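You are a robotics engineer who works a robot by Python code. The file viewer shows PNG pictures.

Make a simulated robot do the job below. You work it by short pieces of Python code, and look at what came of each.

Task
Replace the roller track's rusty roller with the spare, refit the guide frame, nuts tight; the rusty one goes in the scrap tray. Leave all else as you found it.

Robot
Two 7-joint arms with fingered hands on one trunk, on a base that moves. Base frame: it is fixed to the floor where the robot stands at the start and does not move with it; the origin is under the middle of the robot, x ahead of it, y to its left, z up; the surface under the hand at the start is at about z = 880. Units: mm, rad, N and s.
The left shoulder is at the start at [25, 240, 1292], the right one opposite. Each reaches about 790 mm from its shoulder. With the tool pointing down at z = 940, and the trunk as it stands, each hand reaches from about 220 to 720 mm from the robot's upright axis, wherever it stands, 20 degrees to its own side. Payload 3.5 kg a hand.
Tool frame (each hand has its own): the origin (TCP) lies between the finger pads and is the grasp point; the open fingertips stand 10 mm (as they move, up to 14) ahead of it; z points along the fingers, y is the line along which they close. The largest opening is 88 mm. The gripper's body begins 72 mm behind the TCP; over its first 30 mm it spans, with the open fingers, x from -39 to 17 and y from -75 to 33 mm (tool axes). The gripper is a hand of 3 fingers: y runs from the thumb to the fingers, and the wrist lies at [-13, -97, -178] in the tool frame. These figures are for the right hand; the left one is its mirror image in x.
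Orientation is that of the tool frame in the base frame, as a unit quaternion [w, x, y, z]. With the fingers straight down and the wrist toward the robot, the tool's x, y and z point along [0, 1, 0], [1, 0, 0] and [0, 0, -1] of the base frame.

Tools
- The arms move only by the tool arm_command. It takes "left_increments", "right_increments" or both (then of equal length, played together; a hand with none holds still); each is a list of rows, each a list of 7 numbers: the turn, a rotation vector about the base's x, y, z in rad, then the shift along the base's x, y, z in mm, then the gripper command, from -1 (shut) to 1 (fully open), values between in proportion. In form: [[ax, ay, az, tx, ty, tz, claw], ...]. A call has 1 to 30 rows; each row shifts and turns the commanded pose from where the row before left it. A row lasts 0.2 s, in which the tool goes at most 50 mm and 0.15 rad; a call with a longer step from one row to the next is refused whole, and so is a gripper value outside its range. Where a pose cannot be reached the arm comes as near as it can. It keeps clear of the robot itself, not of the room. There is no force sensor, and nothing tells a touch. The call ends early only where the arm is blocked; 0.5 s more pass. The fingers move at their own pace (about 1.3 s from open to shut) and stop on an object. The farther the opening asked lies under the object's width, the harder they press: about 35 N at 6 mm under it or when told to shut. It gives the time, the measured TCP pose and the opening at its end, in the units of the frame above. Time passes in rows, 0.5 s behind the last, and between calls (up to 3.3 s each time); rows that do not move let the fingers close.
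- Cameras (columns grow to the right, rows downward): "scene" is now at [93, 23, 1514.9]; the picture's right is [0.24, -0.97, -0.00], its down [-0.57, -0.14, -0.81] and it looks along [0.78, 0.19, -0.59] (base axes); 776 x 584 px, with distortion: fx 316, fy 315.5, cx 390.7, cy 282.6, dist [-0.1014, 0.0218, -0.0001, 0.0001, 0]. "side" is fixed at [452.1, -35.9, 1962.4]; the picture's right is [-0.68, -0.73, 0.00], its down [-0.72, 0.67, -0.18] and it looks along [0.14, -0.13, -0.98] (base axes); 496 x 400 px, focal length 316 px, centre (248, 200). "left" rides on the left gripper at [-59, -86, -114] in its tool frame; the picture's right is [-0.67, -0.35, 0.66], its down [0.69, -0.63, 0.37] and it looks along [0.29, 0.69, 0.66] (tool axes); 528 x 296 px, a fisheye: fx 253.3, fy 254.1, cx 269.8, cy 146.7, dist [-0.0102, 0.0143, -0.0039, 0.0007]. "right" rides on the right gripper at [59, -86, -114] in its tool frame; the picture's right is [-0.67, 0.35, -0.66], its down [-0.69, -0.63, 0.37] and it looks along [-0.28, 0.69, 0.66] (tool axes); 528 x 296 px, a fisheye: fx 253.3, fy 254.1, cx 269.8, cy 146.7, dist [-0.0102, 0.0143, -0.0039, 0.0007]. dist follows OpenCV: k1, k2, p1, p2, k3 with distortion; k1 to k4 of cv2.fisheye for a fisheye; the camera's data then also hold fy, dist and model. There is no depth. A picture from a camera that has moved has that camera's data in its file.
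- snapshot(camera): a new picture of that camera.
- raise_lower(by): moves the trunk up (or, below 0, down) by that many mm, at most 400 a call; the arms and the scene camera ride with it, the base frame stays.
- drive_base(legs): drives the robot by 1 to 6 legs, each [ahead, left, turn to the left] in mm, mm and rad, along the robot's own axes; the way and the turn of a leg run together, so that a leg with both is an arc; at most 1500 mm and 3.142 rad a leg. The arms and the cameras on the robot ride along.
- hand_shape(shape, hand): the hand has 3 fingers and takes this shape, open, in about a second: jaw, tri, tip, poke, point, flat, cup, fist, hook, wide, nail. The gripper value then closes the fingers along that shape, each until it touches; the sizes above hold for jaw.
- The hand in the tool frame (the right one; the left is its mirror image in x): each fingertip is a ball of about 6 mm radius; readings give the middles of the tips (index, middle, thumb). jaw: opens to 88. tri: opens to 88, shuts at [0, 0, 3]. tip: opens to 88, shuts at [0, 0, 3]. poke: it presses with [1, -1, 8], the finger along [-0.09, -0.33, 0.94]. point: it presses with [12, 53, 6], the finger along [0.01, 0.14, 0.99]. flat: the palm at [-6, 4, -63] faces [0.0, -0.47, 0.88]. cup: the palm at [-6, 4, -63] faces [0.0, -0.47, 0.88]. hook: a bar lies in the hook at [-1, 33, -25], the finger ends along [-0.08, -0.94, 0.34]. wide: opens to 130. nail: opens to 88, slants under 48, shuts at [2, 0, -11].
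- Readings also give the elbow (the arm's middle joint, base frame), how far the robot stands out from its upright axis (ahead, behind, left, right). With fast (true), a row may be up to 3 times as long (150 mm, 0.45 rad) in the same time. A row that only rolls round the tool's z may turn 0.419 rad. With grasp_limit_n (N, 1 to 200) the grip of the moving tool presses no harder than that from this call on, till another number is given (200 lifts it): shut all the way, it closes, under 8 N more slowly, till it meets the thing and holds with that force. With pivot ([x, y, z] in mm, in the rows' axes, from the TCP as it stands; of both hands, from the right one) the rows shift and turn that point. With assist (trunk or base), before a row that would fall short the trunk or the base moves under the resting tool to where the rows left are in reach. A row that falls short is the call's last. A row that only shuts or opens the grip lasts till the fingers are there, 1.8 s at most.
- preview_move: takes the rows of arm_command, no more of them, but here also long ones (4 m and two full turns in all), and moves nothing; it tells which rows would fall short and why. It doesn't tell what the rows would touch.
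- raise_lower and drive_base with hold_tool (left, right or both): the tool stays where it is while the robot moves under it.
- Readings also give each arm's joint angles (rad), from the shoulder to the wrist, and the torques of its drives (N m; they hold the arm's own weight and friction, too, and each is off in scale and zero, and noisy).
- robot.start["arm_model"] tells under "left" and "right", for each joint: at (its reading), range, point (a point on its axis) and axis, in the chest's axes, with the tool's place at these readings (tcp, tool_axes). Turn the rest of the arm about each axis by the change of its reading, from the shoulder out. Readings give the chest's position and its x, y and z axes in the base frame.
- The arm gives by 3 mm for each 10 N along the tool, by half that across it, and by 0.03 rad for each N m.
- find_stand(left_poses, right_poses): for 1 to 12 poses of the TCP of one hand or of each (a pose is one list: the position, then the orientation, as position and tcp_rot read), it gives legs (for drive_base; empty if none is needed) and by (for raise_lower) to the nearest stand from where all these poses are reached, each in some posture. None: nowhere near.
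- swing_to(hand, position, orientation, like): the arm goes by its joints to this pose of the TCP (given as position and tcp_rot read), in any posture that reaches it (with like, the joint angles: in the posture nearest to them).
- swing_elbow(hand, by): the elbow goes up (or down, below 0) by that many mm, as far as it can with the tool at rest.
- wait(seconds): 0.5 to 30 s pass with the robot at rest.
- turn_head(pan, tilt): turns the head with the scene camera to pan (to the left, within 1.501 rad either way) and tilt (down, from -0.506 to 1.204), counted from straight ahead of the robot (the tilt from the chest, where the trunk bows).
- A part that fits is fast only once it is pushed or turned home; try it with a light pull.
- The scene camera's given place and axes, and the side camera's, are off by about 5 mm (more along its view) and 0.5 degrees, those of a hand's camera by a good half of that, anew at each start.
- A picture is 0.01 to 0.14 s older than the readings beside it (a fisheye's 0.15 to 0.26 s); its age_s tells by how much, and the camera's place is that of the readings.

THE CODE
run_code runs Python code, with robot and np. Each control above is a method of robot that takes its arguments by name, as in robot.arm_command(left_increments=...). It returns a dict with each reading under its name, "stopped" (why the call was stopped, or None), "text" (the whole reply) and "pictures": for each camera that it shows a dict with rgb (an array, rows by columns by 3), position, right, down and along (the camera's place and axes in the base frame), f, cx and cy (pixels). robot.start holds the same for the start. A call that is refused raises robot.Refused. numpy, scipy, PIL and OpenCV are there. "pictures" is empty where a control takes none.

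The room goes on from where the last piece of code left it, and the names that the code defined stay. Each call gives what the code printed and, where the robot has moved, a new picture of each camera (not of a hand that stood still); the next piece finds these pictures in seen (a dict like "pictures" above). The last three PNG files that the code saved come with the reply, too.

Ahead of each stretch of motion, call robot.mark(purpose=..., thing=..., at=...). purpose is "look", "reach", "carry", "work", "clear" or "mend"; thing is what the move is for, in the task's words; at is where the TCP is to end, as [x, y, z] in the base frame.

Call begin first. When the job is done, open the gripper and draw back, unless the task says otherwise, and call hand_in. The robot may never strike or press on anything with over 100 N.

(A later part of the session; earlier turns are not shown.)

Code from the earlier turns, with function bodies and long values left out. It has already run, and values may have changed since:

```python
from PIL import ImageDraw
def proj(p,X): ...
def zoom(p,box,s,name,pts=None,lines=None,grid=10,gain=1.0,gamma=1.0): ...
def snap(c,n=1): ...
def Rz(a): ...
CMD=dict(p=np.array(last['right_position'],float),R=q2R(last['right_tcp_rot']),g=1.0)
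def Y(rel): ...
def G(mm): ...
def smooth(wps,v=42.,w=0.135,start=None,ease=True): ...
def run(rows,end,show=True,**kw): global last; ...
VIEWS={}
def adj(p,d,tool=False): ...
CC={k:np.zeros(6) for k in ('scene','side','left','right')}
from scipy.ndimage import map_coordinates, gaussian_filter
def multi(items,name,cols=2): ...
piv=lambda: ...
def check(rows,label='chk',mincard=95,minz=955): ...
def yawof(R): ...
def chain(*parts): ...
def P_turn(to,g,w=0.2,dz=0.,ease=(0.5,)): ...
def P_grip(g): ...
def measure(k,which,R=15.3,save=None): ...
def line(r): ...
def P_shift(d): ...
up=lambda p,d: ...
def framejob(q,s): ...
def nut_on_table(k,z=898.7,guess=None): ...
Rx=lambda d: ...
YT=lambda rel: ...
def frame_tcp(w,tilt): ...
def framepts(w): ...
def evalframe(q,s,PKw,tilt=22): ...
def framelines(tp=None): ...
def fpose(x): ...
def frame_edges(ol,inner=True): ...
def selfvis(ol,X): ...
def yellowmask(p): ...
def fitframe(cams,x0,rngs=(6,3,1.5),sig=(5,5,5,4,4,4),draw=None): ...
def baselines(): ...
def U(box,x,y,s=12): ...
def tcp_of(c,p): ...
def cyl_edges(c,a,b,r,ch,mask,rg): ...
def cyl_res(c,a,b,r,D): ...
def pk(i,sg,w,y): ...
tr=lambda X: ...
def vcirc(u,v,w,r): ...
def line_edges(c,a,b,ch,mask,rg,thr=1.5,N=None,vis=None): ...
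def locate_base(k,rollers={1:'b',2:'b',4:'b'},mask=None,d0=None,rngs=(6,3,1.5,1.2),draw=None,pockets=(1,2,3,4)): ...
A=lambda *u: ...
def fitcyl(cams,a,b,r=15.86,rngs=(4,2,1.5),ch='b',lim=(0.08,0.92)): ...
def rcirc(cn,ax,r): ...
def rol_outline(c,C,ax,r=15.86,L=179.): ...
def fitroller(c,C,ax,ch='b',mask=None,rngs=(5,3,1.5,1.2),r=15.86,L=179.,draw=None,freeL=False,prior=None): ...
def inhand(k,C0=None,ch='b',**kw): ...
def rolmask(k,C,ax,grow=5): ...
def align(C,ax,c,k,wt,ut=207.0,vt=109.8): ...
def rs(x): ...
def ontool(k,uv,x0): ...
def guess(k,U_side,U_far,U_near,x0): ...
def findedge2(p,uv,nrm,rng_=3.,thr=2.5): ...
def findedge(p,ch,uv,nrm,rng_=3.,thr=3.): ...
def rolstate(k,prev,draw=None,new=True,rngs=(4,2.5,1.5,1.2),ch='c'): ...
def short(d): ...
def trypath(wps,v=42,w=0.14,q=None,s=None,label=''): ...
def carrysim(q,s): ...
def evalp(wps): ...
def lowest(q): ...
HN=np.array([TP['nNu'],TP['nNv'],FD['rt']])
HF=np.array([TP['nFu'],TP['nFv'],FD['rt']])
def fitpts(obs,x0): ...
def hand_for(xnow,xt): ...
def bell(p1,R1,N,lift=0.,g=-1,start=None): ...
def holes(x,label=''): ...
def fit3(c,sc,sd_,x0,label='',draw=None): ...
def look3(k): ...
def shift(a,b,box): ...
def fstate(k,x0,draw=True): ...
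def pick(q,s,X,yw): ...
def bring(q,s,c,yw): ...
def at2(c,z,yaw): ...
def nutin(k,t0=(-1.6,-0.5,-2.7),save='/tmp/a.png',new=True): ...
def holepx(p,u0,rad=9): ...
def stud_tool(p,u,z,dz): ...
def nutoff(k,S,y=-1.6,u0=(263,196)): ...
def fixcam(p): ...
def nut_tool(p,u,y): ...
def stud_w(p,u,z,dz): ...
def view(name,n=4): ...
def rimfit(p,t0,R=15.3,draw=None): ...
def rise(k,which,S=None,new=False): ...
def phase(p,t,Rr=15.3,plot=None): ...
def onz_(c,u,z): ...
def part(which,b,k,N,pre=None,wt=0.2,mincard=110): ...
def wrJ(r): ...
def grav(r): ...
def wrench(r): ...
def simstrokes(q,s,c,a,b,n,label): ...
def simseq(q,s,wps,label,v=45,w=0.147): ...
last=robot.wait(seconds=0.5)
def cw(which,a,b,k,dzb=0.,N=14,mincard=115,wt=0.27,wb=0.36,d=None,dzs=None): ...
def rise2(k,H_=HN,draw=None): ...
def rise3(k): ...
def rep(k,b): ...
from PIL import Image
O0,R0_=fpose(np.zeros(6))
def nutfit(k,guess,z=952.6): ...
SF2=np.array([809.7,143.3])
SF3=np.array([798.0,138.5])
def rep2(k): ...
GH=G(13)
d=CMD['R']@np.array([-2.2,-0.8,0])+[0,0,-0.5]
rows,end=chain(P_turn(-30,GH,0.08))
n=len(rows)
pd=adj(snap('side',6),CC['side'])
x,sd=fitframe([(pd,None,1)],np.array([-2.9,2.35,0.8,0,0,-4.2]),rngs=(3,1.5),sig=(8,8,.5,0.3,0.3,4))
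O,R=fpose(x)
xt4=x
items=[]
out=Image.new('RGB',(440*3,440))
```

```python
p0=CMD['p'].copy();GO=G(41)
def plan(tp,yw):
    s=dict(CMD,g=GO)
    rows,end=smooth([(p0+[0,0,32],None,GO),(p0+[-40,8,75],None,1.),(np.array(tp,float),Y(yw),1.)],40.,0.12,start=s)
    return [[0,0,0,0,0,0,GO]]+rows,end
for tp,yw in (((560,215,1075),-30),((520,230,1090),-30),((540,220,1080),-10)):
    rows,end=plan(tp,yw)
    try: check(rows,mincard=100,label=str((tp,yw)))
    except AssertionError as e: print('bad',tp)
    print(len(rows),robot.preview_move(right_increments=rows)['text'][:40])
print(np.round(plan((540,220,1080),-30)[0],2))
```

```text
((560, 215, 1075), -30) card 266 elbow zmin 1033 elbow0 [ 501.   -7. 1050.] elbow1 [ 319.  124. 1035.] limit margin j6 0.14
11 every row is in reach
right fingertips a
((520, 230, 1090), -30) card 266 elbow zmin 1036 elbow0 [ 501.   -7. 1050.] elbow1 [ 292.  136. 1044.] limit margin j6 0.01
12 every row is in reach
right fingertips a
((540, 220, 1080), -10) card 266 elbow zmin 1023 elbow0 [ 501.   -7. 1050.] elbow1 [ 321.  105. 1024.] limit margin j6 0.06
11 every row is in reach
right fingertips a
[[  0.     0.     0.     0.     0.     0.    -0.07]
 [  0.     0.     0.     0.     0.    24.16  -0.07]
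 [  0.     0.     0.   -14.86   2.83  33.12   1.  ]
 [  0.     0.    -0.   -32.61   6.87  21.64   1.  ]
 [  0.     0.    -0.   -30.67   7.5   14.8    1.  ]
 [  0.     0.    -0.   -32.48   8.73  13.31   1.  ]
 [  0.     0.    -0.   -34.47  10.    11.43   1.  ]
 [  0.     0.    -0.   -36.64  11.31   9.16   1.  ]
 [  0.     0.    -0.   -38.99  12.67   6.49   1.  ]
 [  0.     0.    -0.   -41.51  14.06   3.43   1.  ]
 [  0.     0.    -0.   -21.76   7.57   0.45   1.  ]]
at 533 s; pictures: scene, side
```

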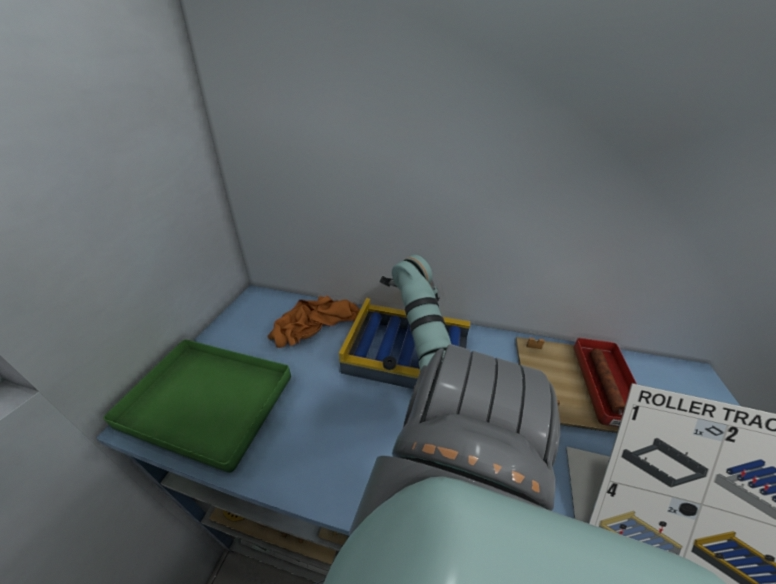

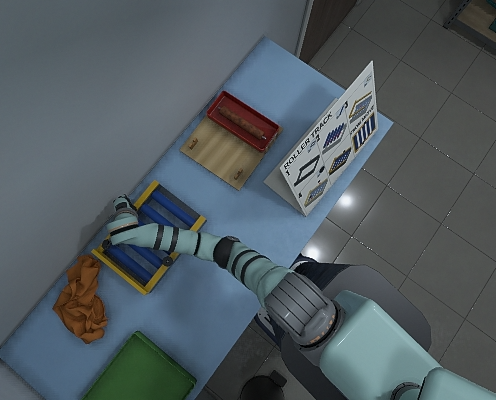

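```python
robot.mark(purpose='work',thing='nut on the far stud',at=[823,135,949])
SF4=np.array([823.5,134.6]);off=np.array([0.6,-0.4])
# relax onto the nut's axis, then turn back about it
tp=SF4-(CMD['R']@np.array([0,0.3,0]))[:2]-off;d=np.r_[tp-CMD['p'][:2],0.];print(CMD['p'],d)
NT=np.array([0.,0.3,0])
rows,end=chain(P_grip(GO),P_shift(d),P_turn(45,GO,0.36));check(rows,mincard=108)
print(robot.preview_move(right_increments=rows)['text'][:40])
r=run(rows,end,pivot=piv())
p=view('w0',8);t=nutfit('w0',SF4);print(t)
zoom(p,(200,130,330,260),7,'/tmp/z.png',gamma=0.5)
```

```text
[823.988 138.465 942.   ] [-1.377 -3.384  0.   ]
chk card 161 elbow zmin 1048 elbow0 [ 501.   -7. 1050.] elbow1 [ 545. -108. 1098.] limit margin j1 0.86
every row is in reach
right fingertips a
t 535.5 stopped None pos [822.6, 133.2, 947.8] gap 41.5
 yaw(rel) 44.49 z axis [ 0.004  0.001 -1.   ] elbow [539.1, -113.4, 1099.9]
 q [-0.309, 0.761, 0.96, 1.311, 1.33, -1.351, -0.028] tau [-1.1, 12.27, 4.74, 3.15, 0.22, 0.42, 0.01]
 tips [[4.7, 27.2, 3.9], [-9.0, 27.0, 3.2], [-0.1, -27.3, 3.0]] base [76.6, -73.0, 1.604] chest [78.7, -93.8, 1289.3]
 cmd [822.747 134.742 942.   ] err [-0.147 -1.542  5.8  ] [ 0.05  -0.251 -0.514]
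w0 yaw 44.5 [823.  133.3 953.3] dark 0.85 phase (np.float64(23.0), np.float64(0.52)) in hand 8.5
[-0.27   0.307 -5.449]
at 535 s; pictures: scene, right, side, z.png
```

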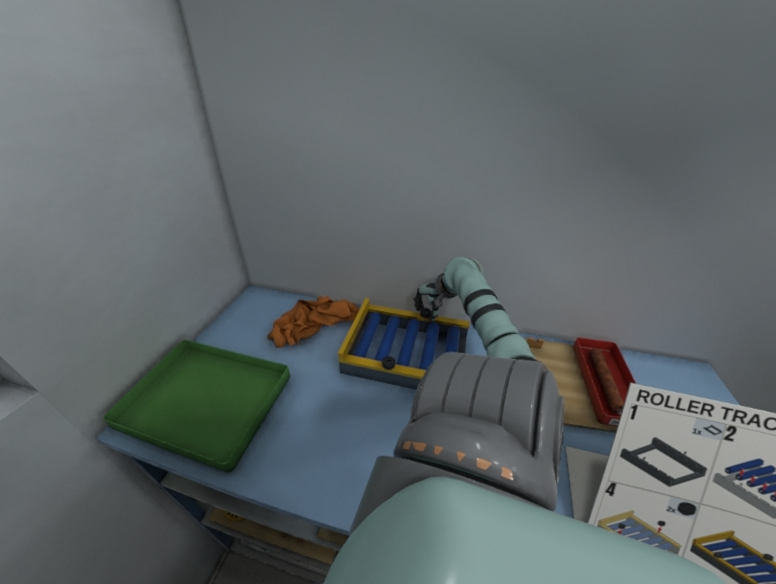

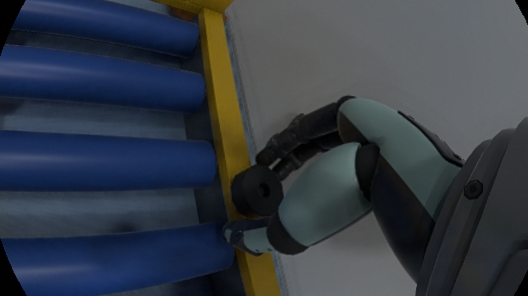

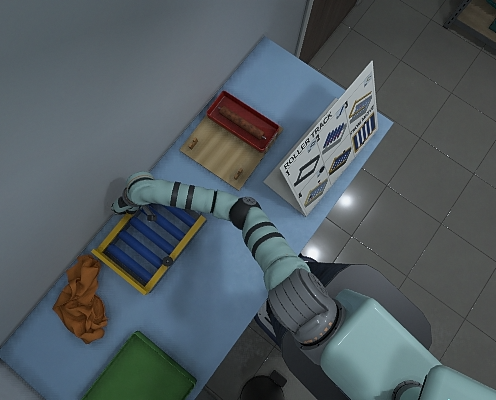

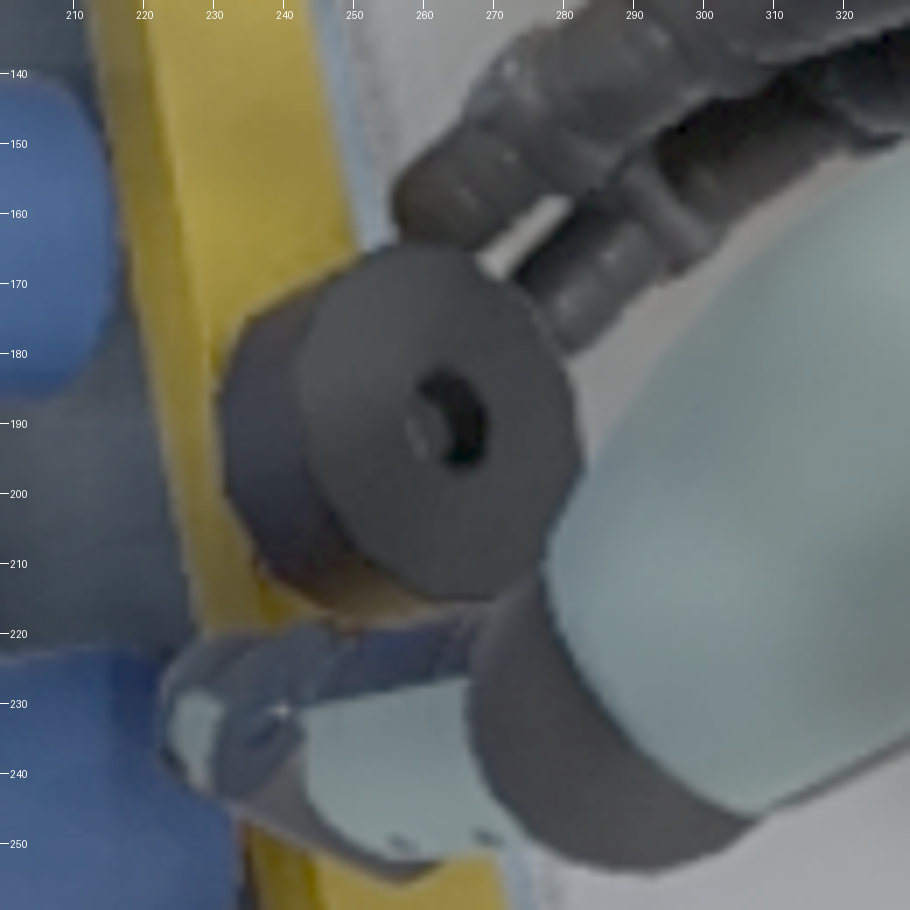

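```python
def rect(k,t,ph):
    p=VIEWS[k];c=fixcam(p);X=p['tcp']+p['R']@t
    gx,gy=np.meshgrid(np.arange(-22,22,.1),np.arange(-22,22,.1));uv=proj(c,X+np.stack([gx.ravel(),-gy.ravel(),0*gx.ravel()],1))
    val=map_coordinates(p['rgb'].astype(float).mean(2),[uv[:,1],uv[:,0]],order=3).reshape(gx.shape);im=Image.fromarray((np.clip((val-5)/110,0,1)**0.7*255).astype(np.uint8)).convert('RGB');dd=ImageDraw.Draw(im)
    for a in np.radians(np.arange(0,360,30)+ph):
        dd.line([(220+160*np.cos(a),220-160*np.sin(a)),(220+180*np.cos(a),220-180*np.sin(a))],fill='red')
    dd.text((5,5),k+' ticks at %.1f'%ph,fill='red');return im
items=[rect('m19',nutfit('m19',(820.4,143.2)),18+3.7),rect('u0',nutfit('u0',SF2),18+1.5),rect('u4',nutfit('u4',SF3),18),rect('w0',t,17.5),rect('u8b',rise('u8b','nF')[2],17.5),rect('f1',nutfit('f1',(830.3,142.3)),14)]
out=Image.new('RGB',(440*3,880));[out.paste(im,(440*(i%3),440*(i//3))) for i,im in enumerate(items)];out.save('/tmp/rect.png')
pd=adj(snap('side',6),CC['side'])
x,sd=fitframe([(pd,None,1)],xt4,rngs=(3,1.5),sig=(8,8,.5,0.3,0.3,4));O,R=fpose(x);print(x.round(2),'near',(O+R@HN).round(1),'far',(O+R@HF).round(1))
```

```text
m19 yaw -28.4 [820.4 143.5 951.9] dark 0.81 phase (np.float64(22.5), np.float64(0.49)) in hand 20.9
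u0 yaw -6.6 [811.4 144.8 953.3] dark 0.73 phase (np.float64(19.5), np.float64(0.49)) in hand 26.1
u4 yaw -11.9 [798.  137.9 952.2] dark 0.70 phase (np.float64(19.0), np.float64(0.4)) in hand 0.9
f1 yaw -61.4 [830.  142.1 953.1] dark 0.89 phase (np.float64(13.0), np.float64(0.58)) in hand 14.4
[-0.52  4.26  1.26  0.19 -0.07 -4.28] near [617.3 154.6 935.6] far [823.8 133.3 936.3]
at 535 s; pictures: rect.png
```

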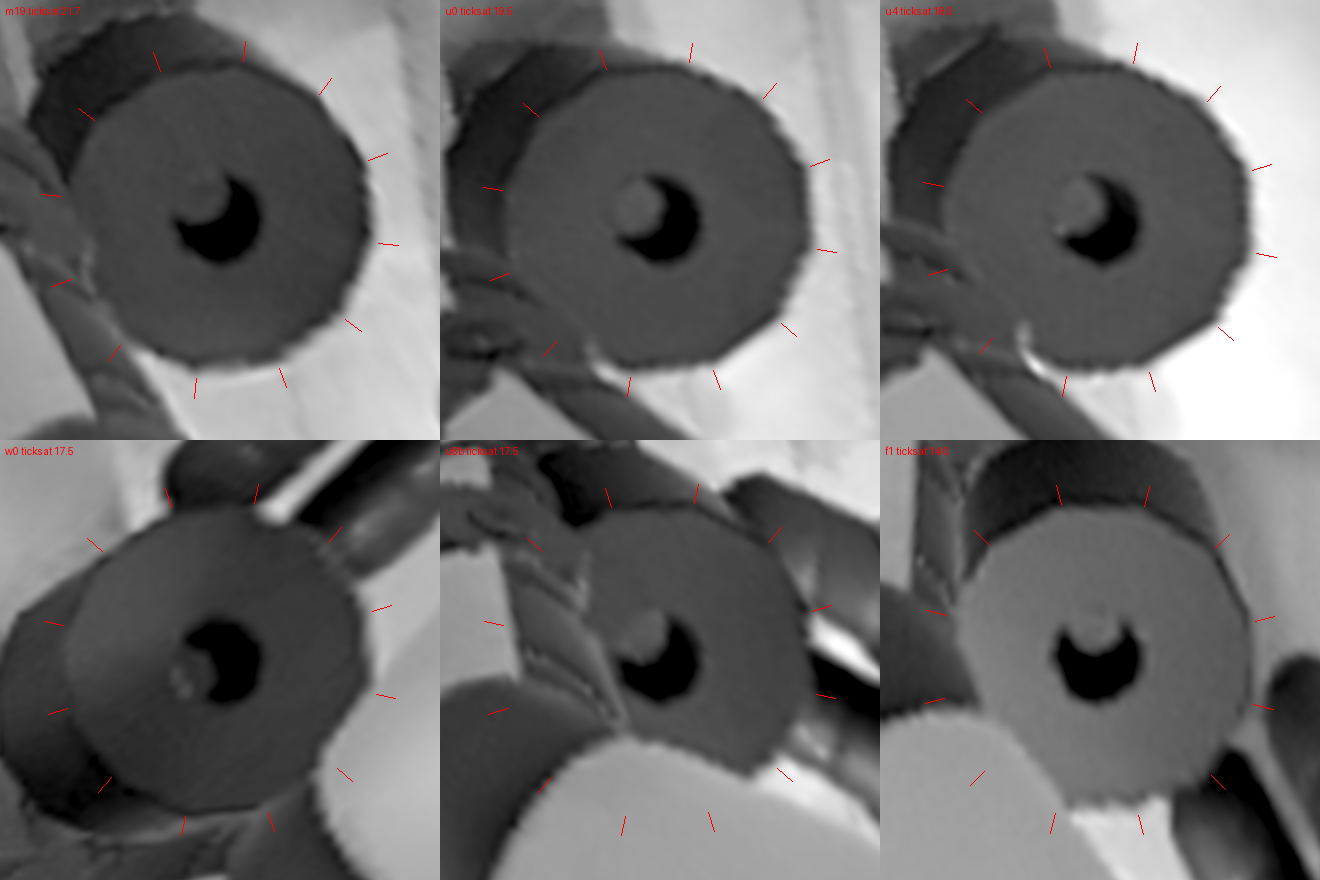

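```python
a=np.radians(5.);R1=Rz(a)@CMD['R']
pre=lambda s:([[0,0,float(a),0,0,0,GO]],dict(s,R=R1,p=s['p']+s['R']@NT-R1@NT))
rows,end=chain(pre,P_grip(-1),P_grip(-1),P_turn(39,-1,0.1));check(rows,mincard=108)
r=run(rows,end,show=False,pivot=piv(),grasp_limit_n=35)
rep2('w1')
```

```text
chk card 154 elbow zmin 1092 elbow0 [ 547. -112. 1100.] elbow1 [ 539. -117. 1092.] limit margin j1 0.84
w1 t 538 err [-1.5  0.1  6.3] yaw 38.6 gap 18.6 elbow [ 537. -116. 1095.] tau567 [-0.8, 0.35, -0.03] [[8.4, 16.8, 2.8], [-9.8, 18.6, 2.7], [-4.5, -17.2, 1.7]] 
     nut [-1.7  1.1 -4.7] phase world (np.float64(17.0), np.float64(0.66)) in hand 8.4 wrench [-5.21  0.8  -0.    0.16]
at 538 s; pictures: scene, right, side, z.png
```

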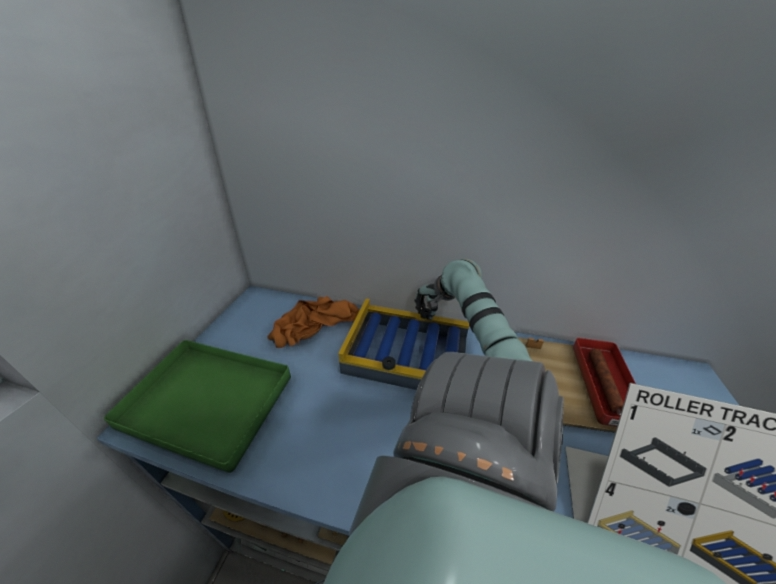

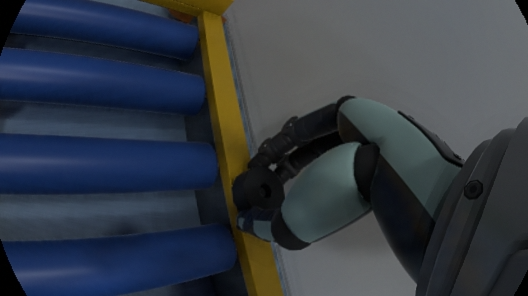

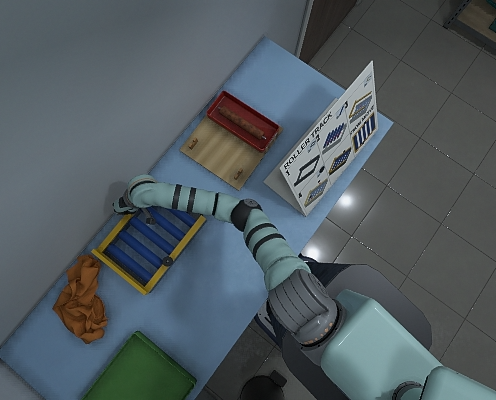

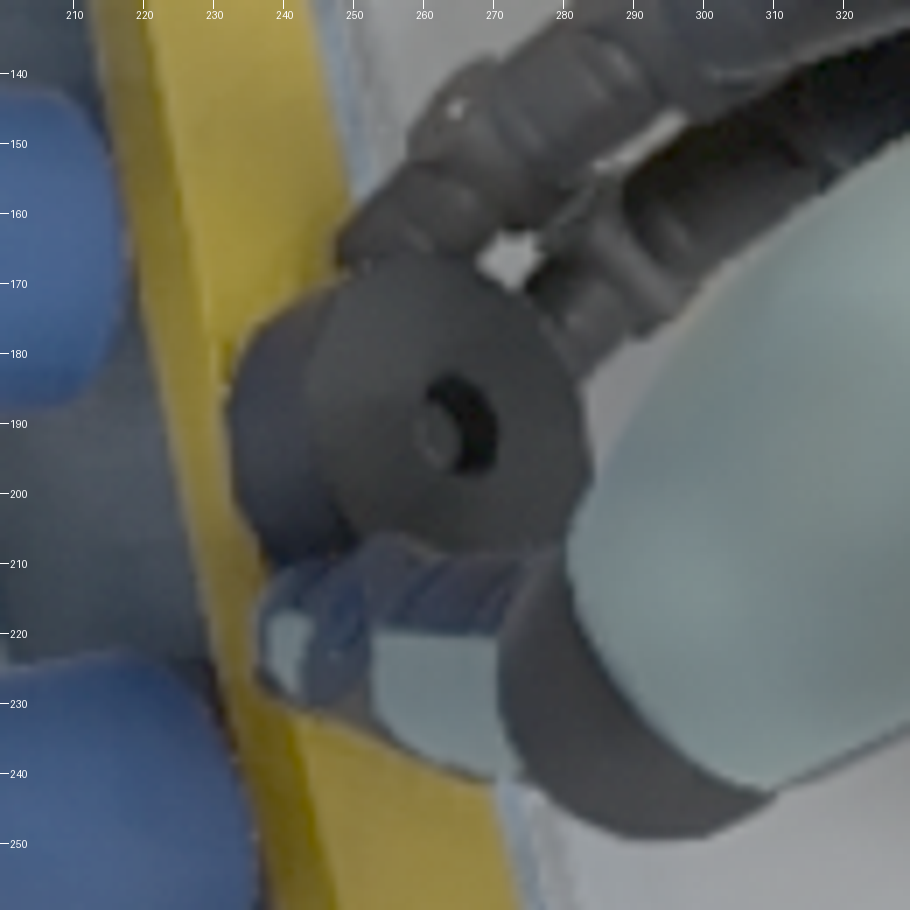

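```python
NT=np.array([-1.8,0.5,0])
rows,end=chain(P_turn(30,-1,0.08));check(rows,mincard=108)
r=run(rows,end,show=False,pivot=piv(),grasp_limit_n=35)
rep2('w2')
```

```text
chk card 156 elbow zmin 1085 elbow0 [ 537. -115. 1091.] elbow1 [ 532. -114. 1085.] limit margin j1 0.85
w2 t 539 err [-1.6  0.8  6.5] yaw 29.9 gap 18.2 elbow [ 531. -112. 1085.] tau567 [-0.98, 0.34, 0.08] [[9.8, 16.1, 2.5], [-9.9, 18.7, 4.1], [-6.9, -16.6, 1.8]] 
     nut [-0.5 -1.3 -7.2] phase world (np.float64(19.5), np.float64(0.76)) in hand 19.6 wrench [-5.39  1.96 -0.05  0.29]
at 539 s; pictures: scene, right, side, z.png
```

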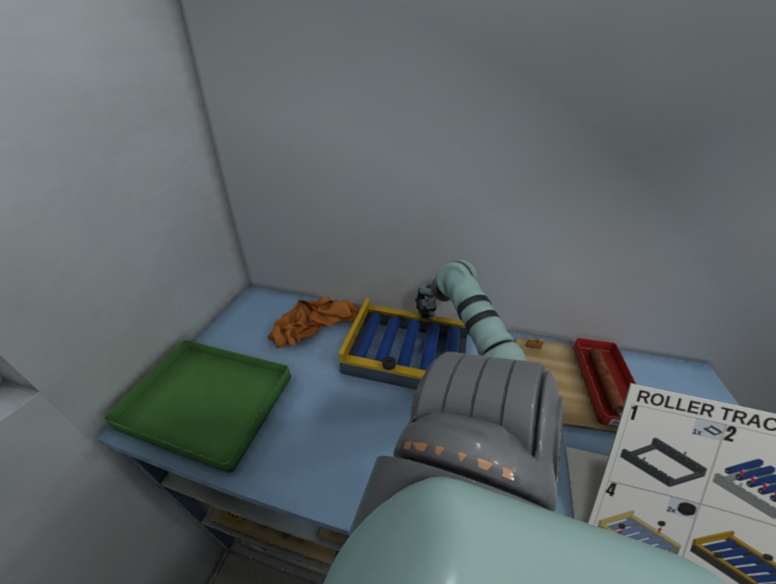

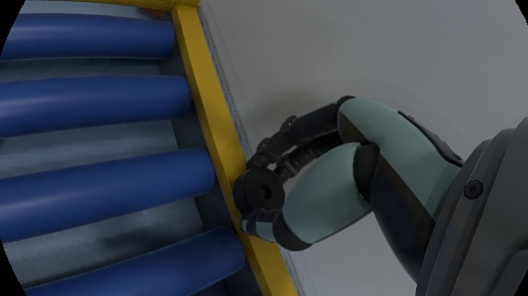

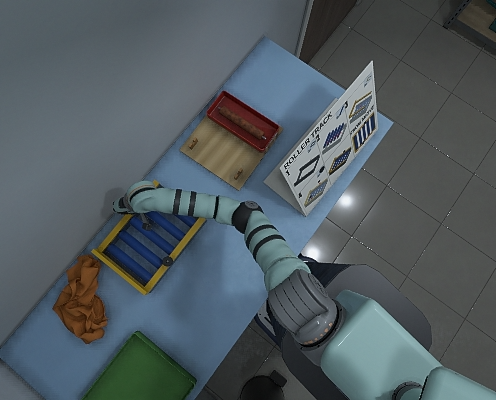

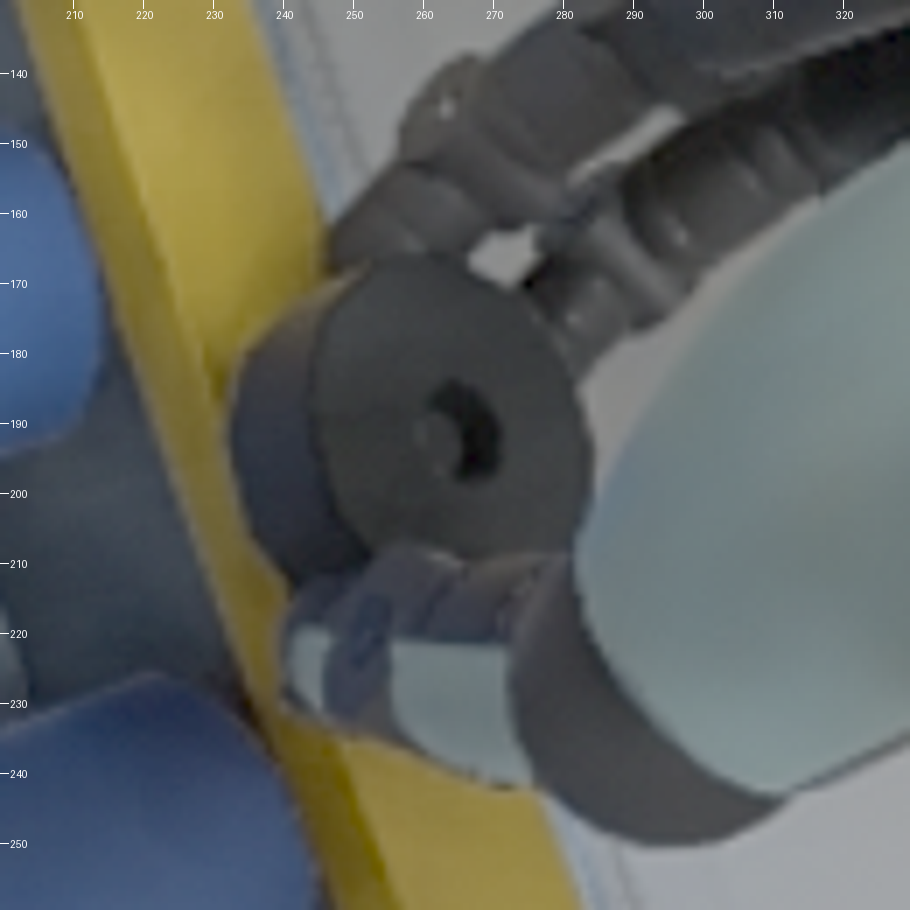

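```python
rows,end=chain(P_turn(21,-1,0.08));check(rows,mincard=108)
r=run(rows,end,show=False,pivot=piv(),grasp_limit_n=35)
rep2('w3')
```

```text
chk card 160 elbow zmin 1079 elbow0 [ 532. -111. 1085.] elbow1 [ 528. -107. 1080.] limit margin j1 0.86
w3 t 540 err [-1.2 -0.4  5.3] yaw 21.1 gap 17.4 elbow [ 526. -106. 1081.] tau567 [-0.11, 0.3, 0.34] [[7.5, 17.0, 2.7], [-9.4, 16.0, 2.6], [-6.9, -16.6, 1.8]] 
     nut [-0.4  0.1 -5.3] phase world (np.float64(15.5), np.float64(0.71)) in hand 24.4 wrench [-0.32 -0.4   0.02  0.46]
at 540 s; pictures: scene, right, side, z.png
```

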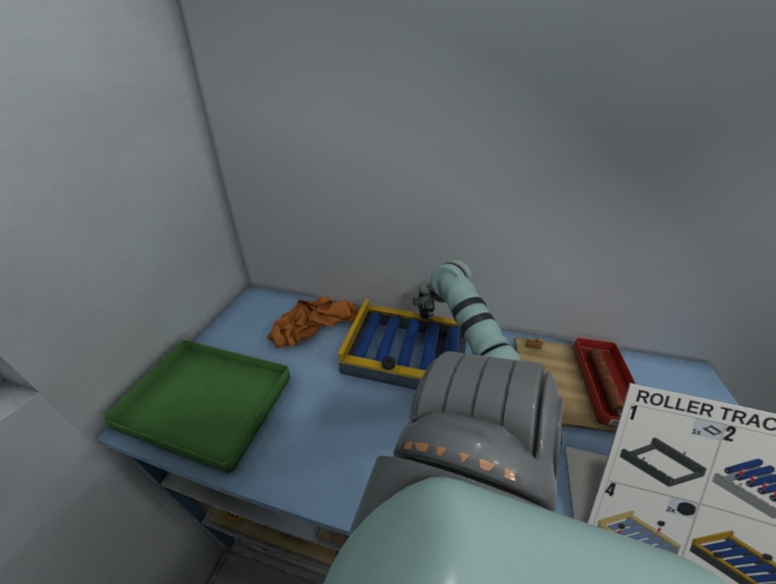

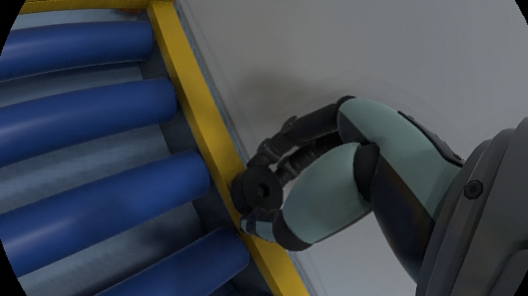

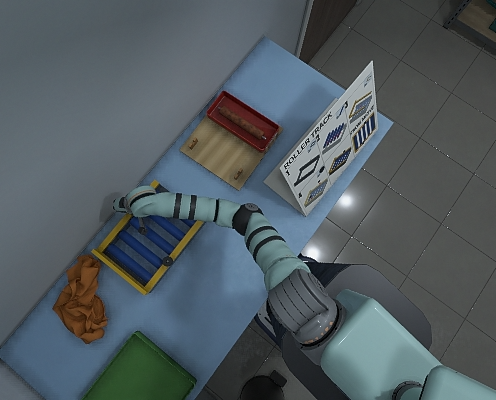

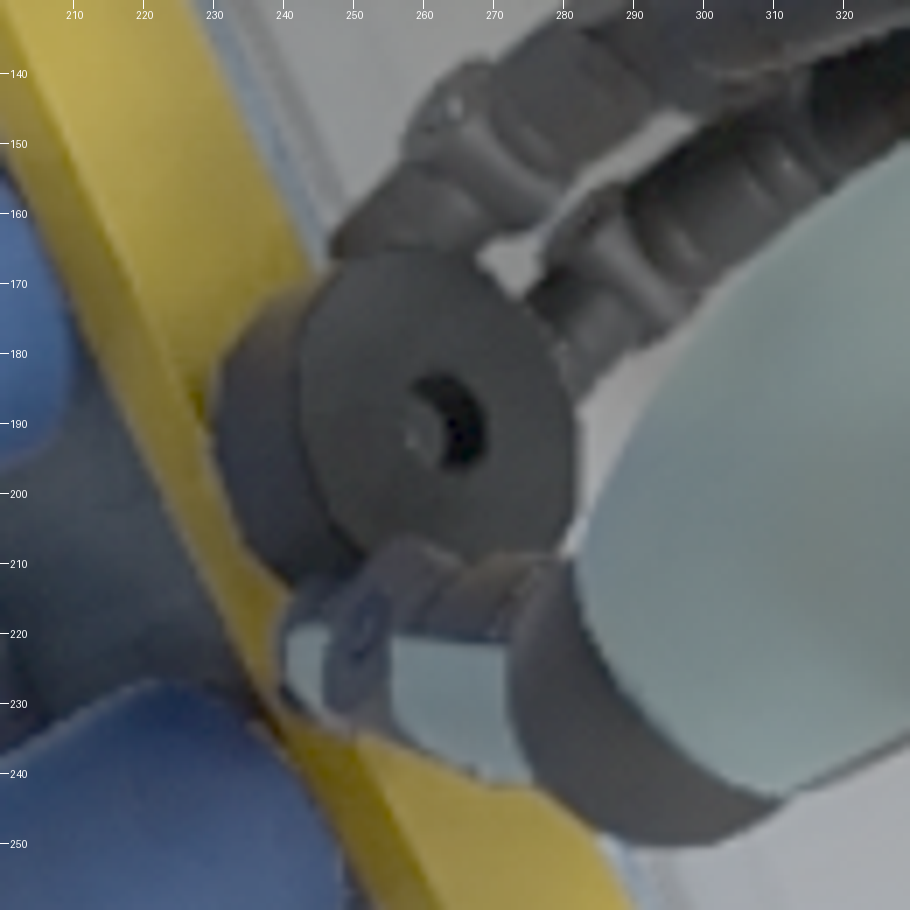

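```python
NT=np.array([-0.8,0.3,0])
rows,end=chain(P_turn(13,-1,0.08));check(rows,mincard=108)
r=run(rows,end,show=False,pivot=piv(),grasp_limit_n=35)
rep2('w4')
```

```text
chk card 164 elbow zmin 1073 elbow0 [ 527. -108. 1078.] elbow1 [ 523. -102. 1073.] limit margin j1 0.88
w4 t 541 err [-1.3  0.   5.4] yaw 13.4 gap 17.3 elbow [ 521. -100. 1075.] tau567 [-0.4, 0.41, 0.39] [[7.5, 17.0, 2.7], [-9.2, 16.9, 2.8], [-8.1, -16.1, 1.1]] 
     nut [-0.5  0.  -5.3] phase world (np.float64(15.0), np.float64(0.62)) in hand 1.6 wrench [-1.    1.57 -0.06  0.52]
at 541 s; pictures: scene, right, side, z.png
```

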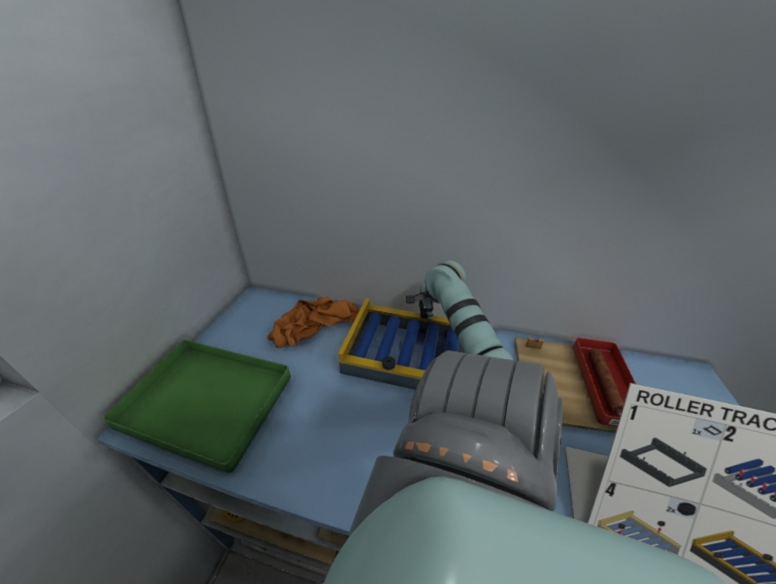

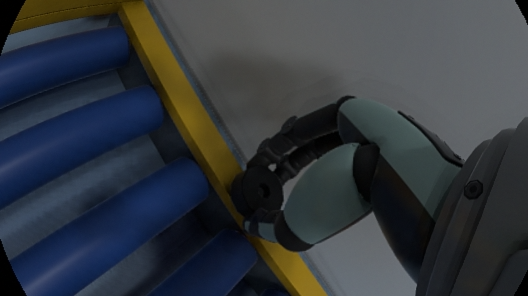

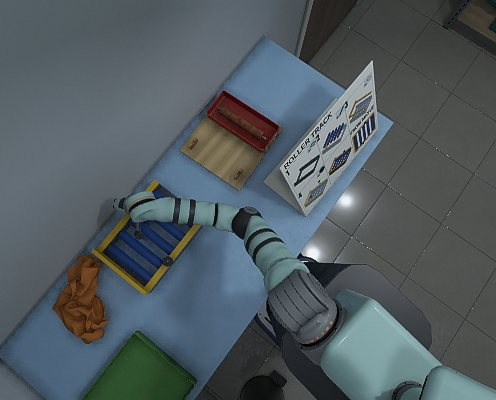

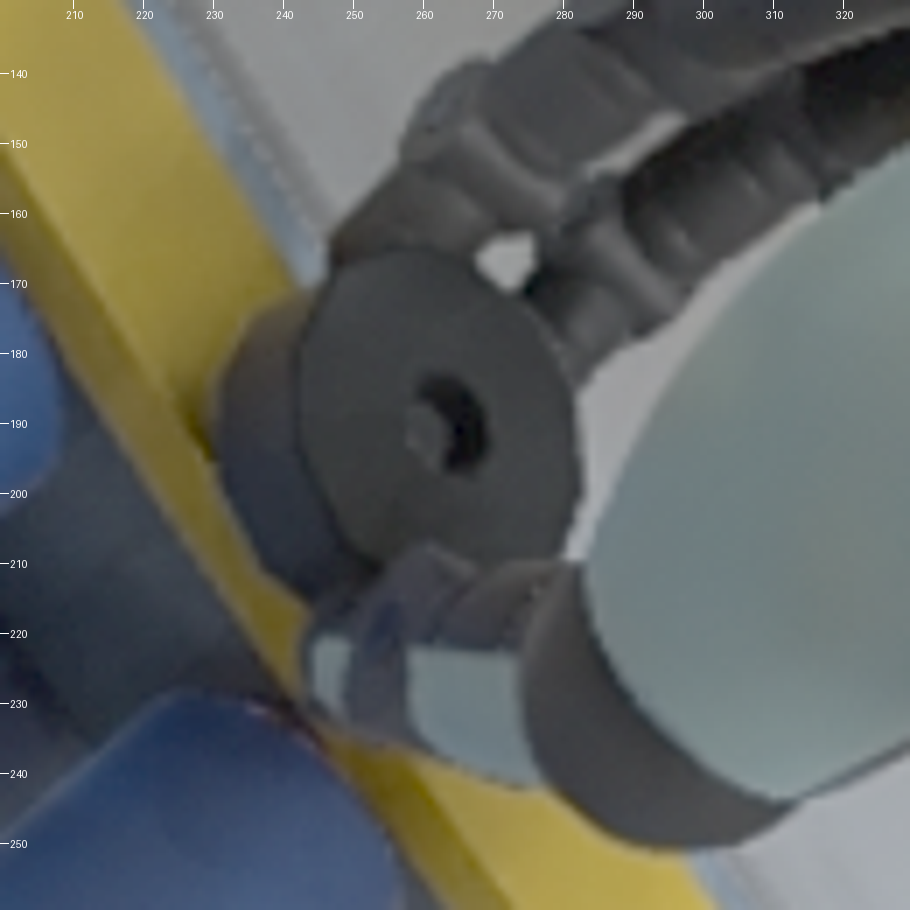

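```python
rows,end=chain(P_turn(6,-1,0.07));check(rows,mincard=108)
r=run(rows,end,show=False,pivot=piv(),grasp_limit_n=35)
rep2('w5')
```

```text
chk card 173 elbow zmin 1067 elbow0 [ 523. -100. 1072.] elbow1 [ 519.  -93. 1068.] limit margin j1 0.91
w5 t 542 err [ 0.5 -0.4  5.2] yaw 6.5 gap 17.3 elbow [ 519.  -91. 1063.] tau567 [-1.11, -0.45, 0.31] [[6.1, 16.3, 3.0], [-9.7, 16.5, 3.8], [-8.8, -16.1, 1.0]] 
     nut [-1.7 -0.  -5.1] phase world (np.float64(9.5), np.float64(0.68)) in hand 3.0 wrench [-4.98 -0.3   0.04  0.59]
at 542 s; pictures: scene, right, side, z.png
```

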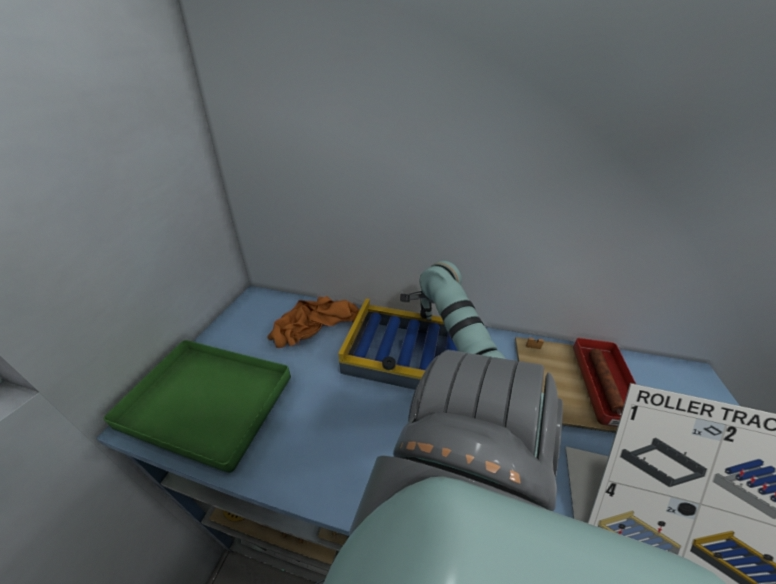

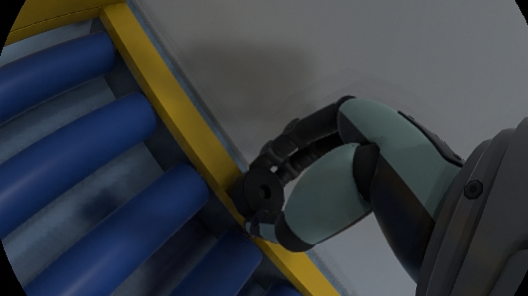

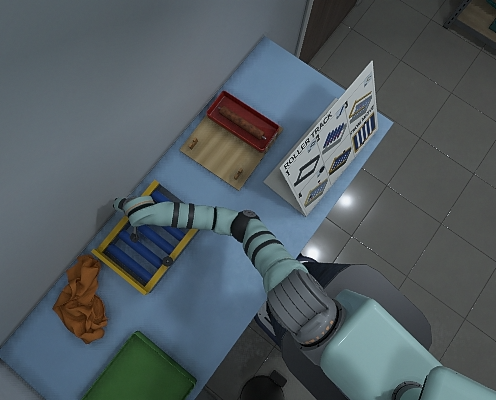

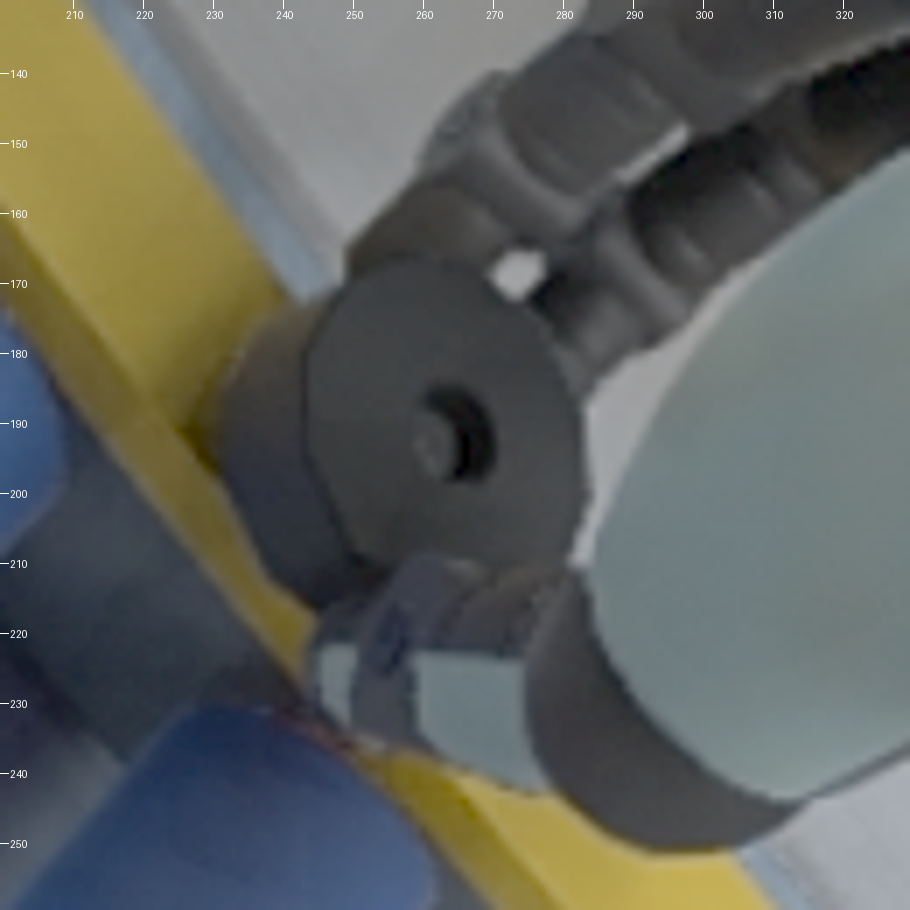

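```python
NT=np.array([-1.4,0.,0])
rows,end=chain(P_turn(-2,-1,0.07));check(rows,mincard=108)
r=run(rows,end,show=False,pivot=piv(),grasp_limit_n=35)
rep2('w6')
```

```text
chk card 184 elbow zmin 1061 elbow0 [ 518.  -89. 1066.] elbow1 [ 515.  -79. 1062.] limit margin j1 0.95
w6 t 542 err [-0.9  2.2  5.8] yaw -1.4 gap 17.5 elbow [ 512.  -80. 1063.] tau567 [-1.6, -0.3, 0.45] [[5.8, 16.2, 2.9], [-9.7, 16.5, 3.8], [-11.6, -16.0, 0.5]] 
     nut [-2.  -0.5 -5.2] phase world (np.float64(5.5), np.float64(0.83)) in hand 6.9 wrench [-5.46  3.75 -0.12  0.73]
at 543 s; pictures: scene, right, side, z.png
```

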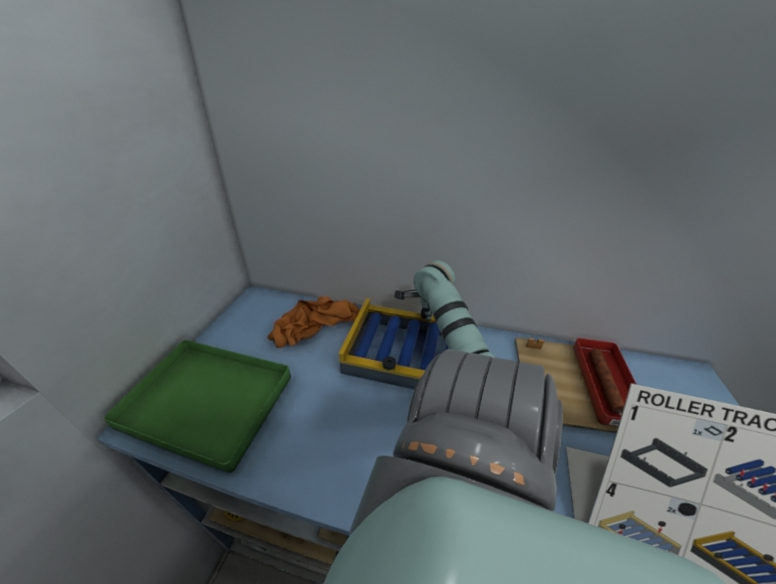

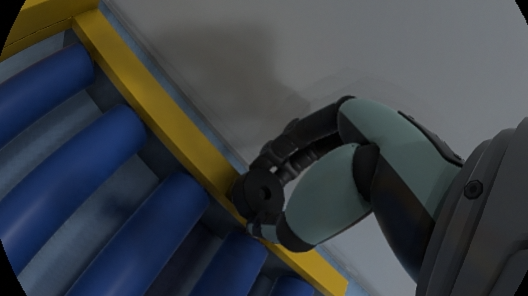

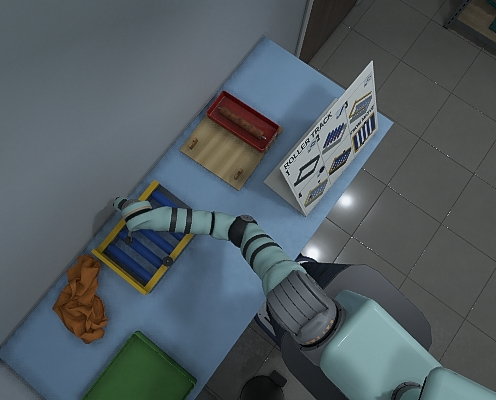

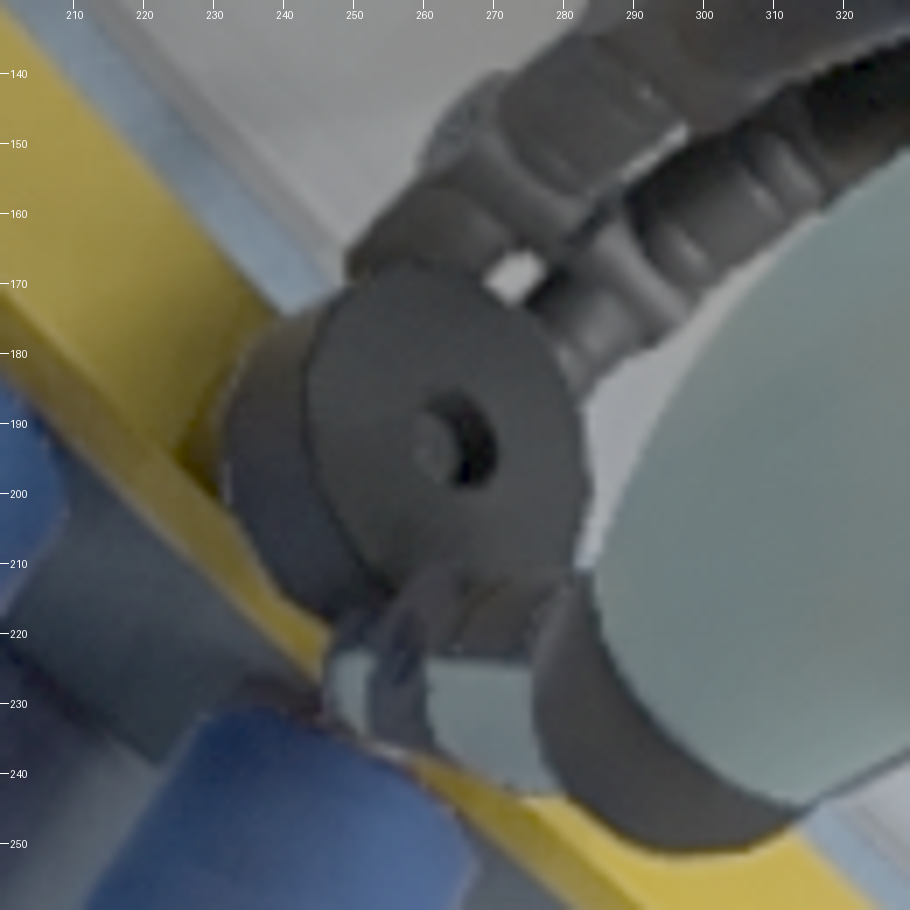

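```python
p0=CMD['p'].copy()
robot.mark(purpose='clear',thing='nut on the far stud',at=[560,215,1081])
rows,end=plan((560,215,1075),-25)
rows[2][6]=GO
check(rows,mincard=100);o=robot.preview_move(right_increments=rows);print(o['text'][:40]);assert 'every row is in reach' in o['text']
r=run(rows,end)
```

```text
chk card 194 elbow zmin 1021 elbow0 [ 516.  -79. 1063.] elbow1 [ 334.  106. 1028.] limit margin j6 0.02
every row is in reach
right fingertips a
t 546.2 stopped None pos [559.0, 213.8, 1082.7] gap 82.2
 yaw(rel) -25.75 z axis [ 0.009  0.005 -1.   ] elbow [318.9, 115.7, 1031.8]
 q [0.504, -0.002, 0.785, 2.292, 0.112, -2.684, 1.55] tau [8.29, 3.61, -0.76, 1.98, -0.02, 0.01, -0.02]
 tips [[5.1, 49.4, 2.6], [-9.5, 50.1, 3.0], [-0.3, -50.2, 1.0]] base [76.6, -73.1, 1.604] chest [78.4, -92.6, 1290.6]
 cmd [ 560.  215. 1075.] err [-1.  -1.2  7.7] [ 0.277 -0.514 -0.745]
at 546 s; pictures: scene, right, side
```

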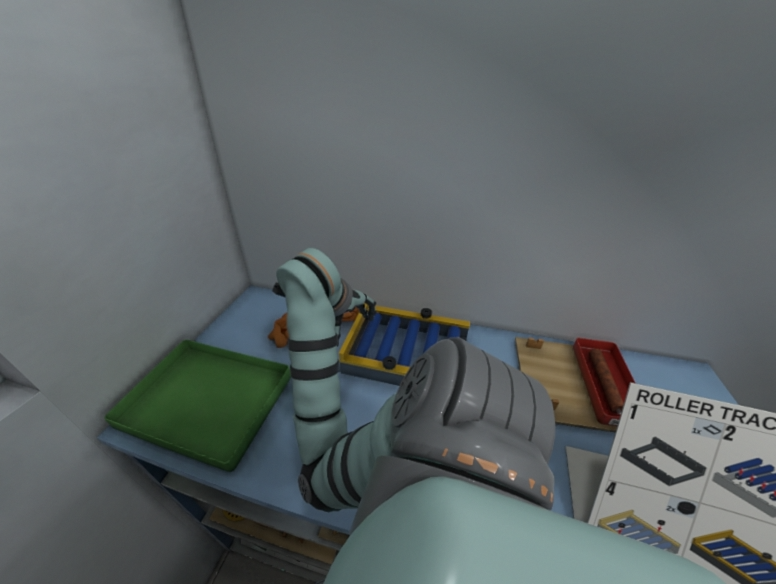

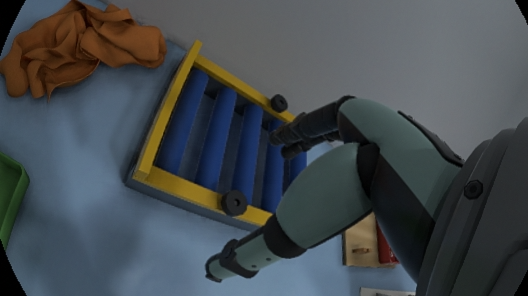

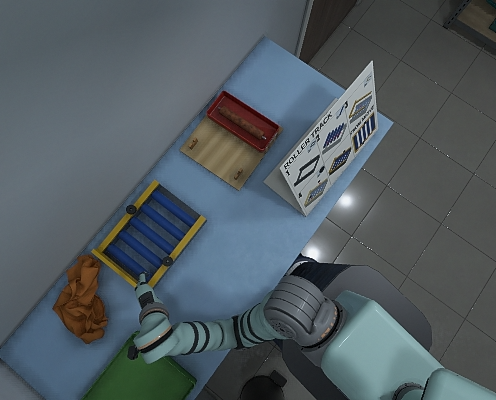

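```python
pd=adj(snap('side',8),CC['side']);pr=fixcam(view('end',8))
x,sd=fitframe([(pd,None,1)],xt4,rngs=(3,1.5),sig=(8,8,1,1,1,4));O,R=fpose(x);print(x.round(2),'near',(O+R@HN).round(1),'far',(O+R@HF).round(1),'centre shift',((O+R@((HN+HF)/2))-(O0+R0_@((HN+HF)/2))).round(1))
s0=robot.start['pictures']['side']
multi([(s0,(30,40,400,400),2.2,dict(grid=0,gamma=0.8)),(pd,(30,40,400,400),2.2,dict(grid=0,gamma=0.8))],'/tmp/cmp.png')
zoom(pr,(100,20,400,270),4,'/tmp/hand.png',gamma=0.65,grid=0)
zoom(snap('scene',6),(320,285,660,440),4,'/tmp/sc.png',gamma=0.75,grid=0)
```

```text
[-0.27  4.04  1.96  0.2  -0.07 -4.32] near [617.1 154.3 936.3] far [823.5 133.  937.1] centre shift [-6.7 -1.   2.1]
at 546 s; pictures: cmp.png, hand.png, sc.png
```

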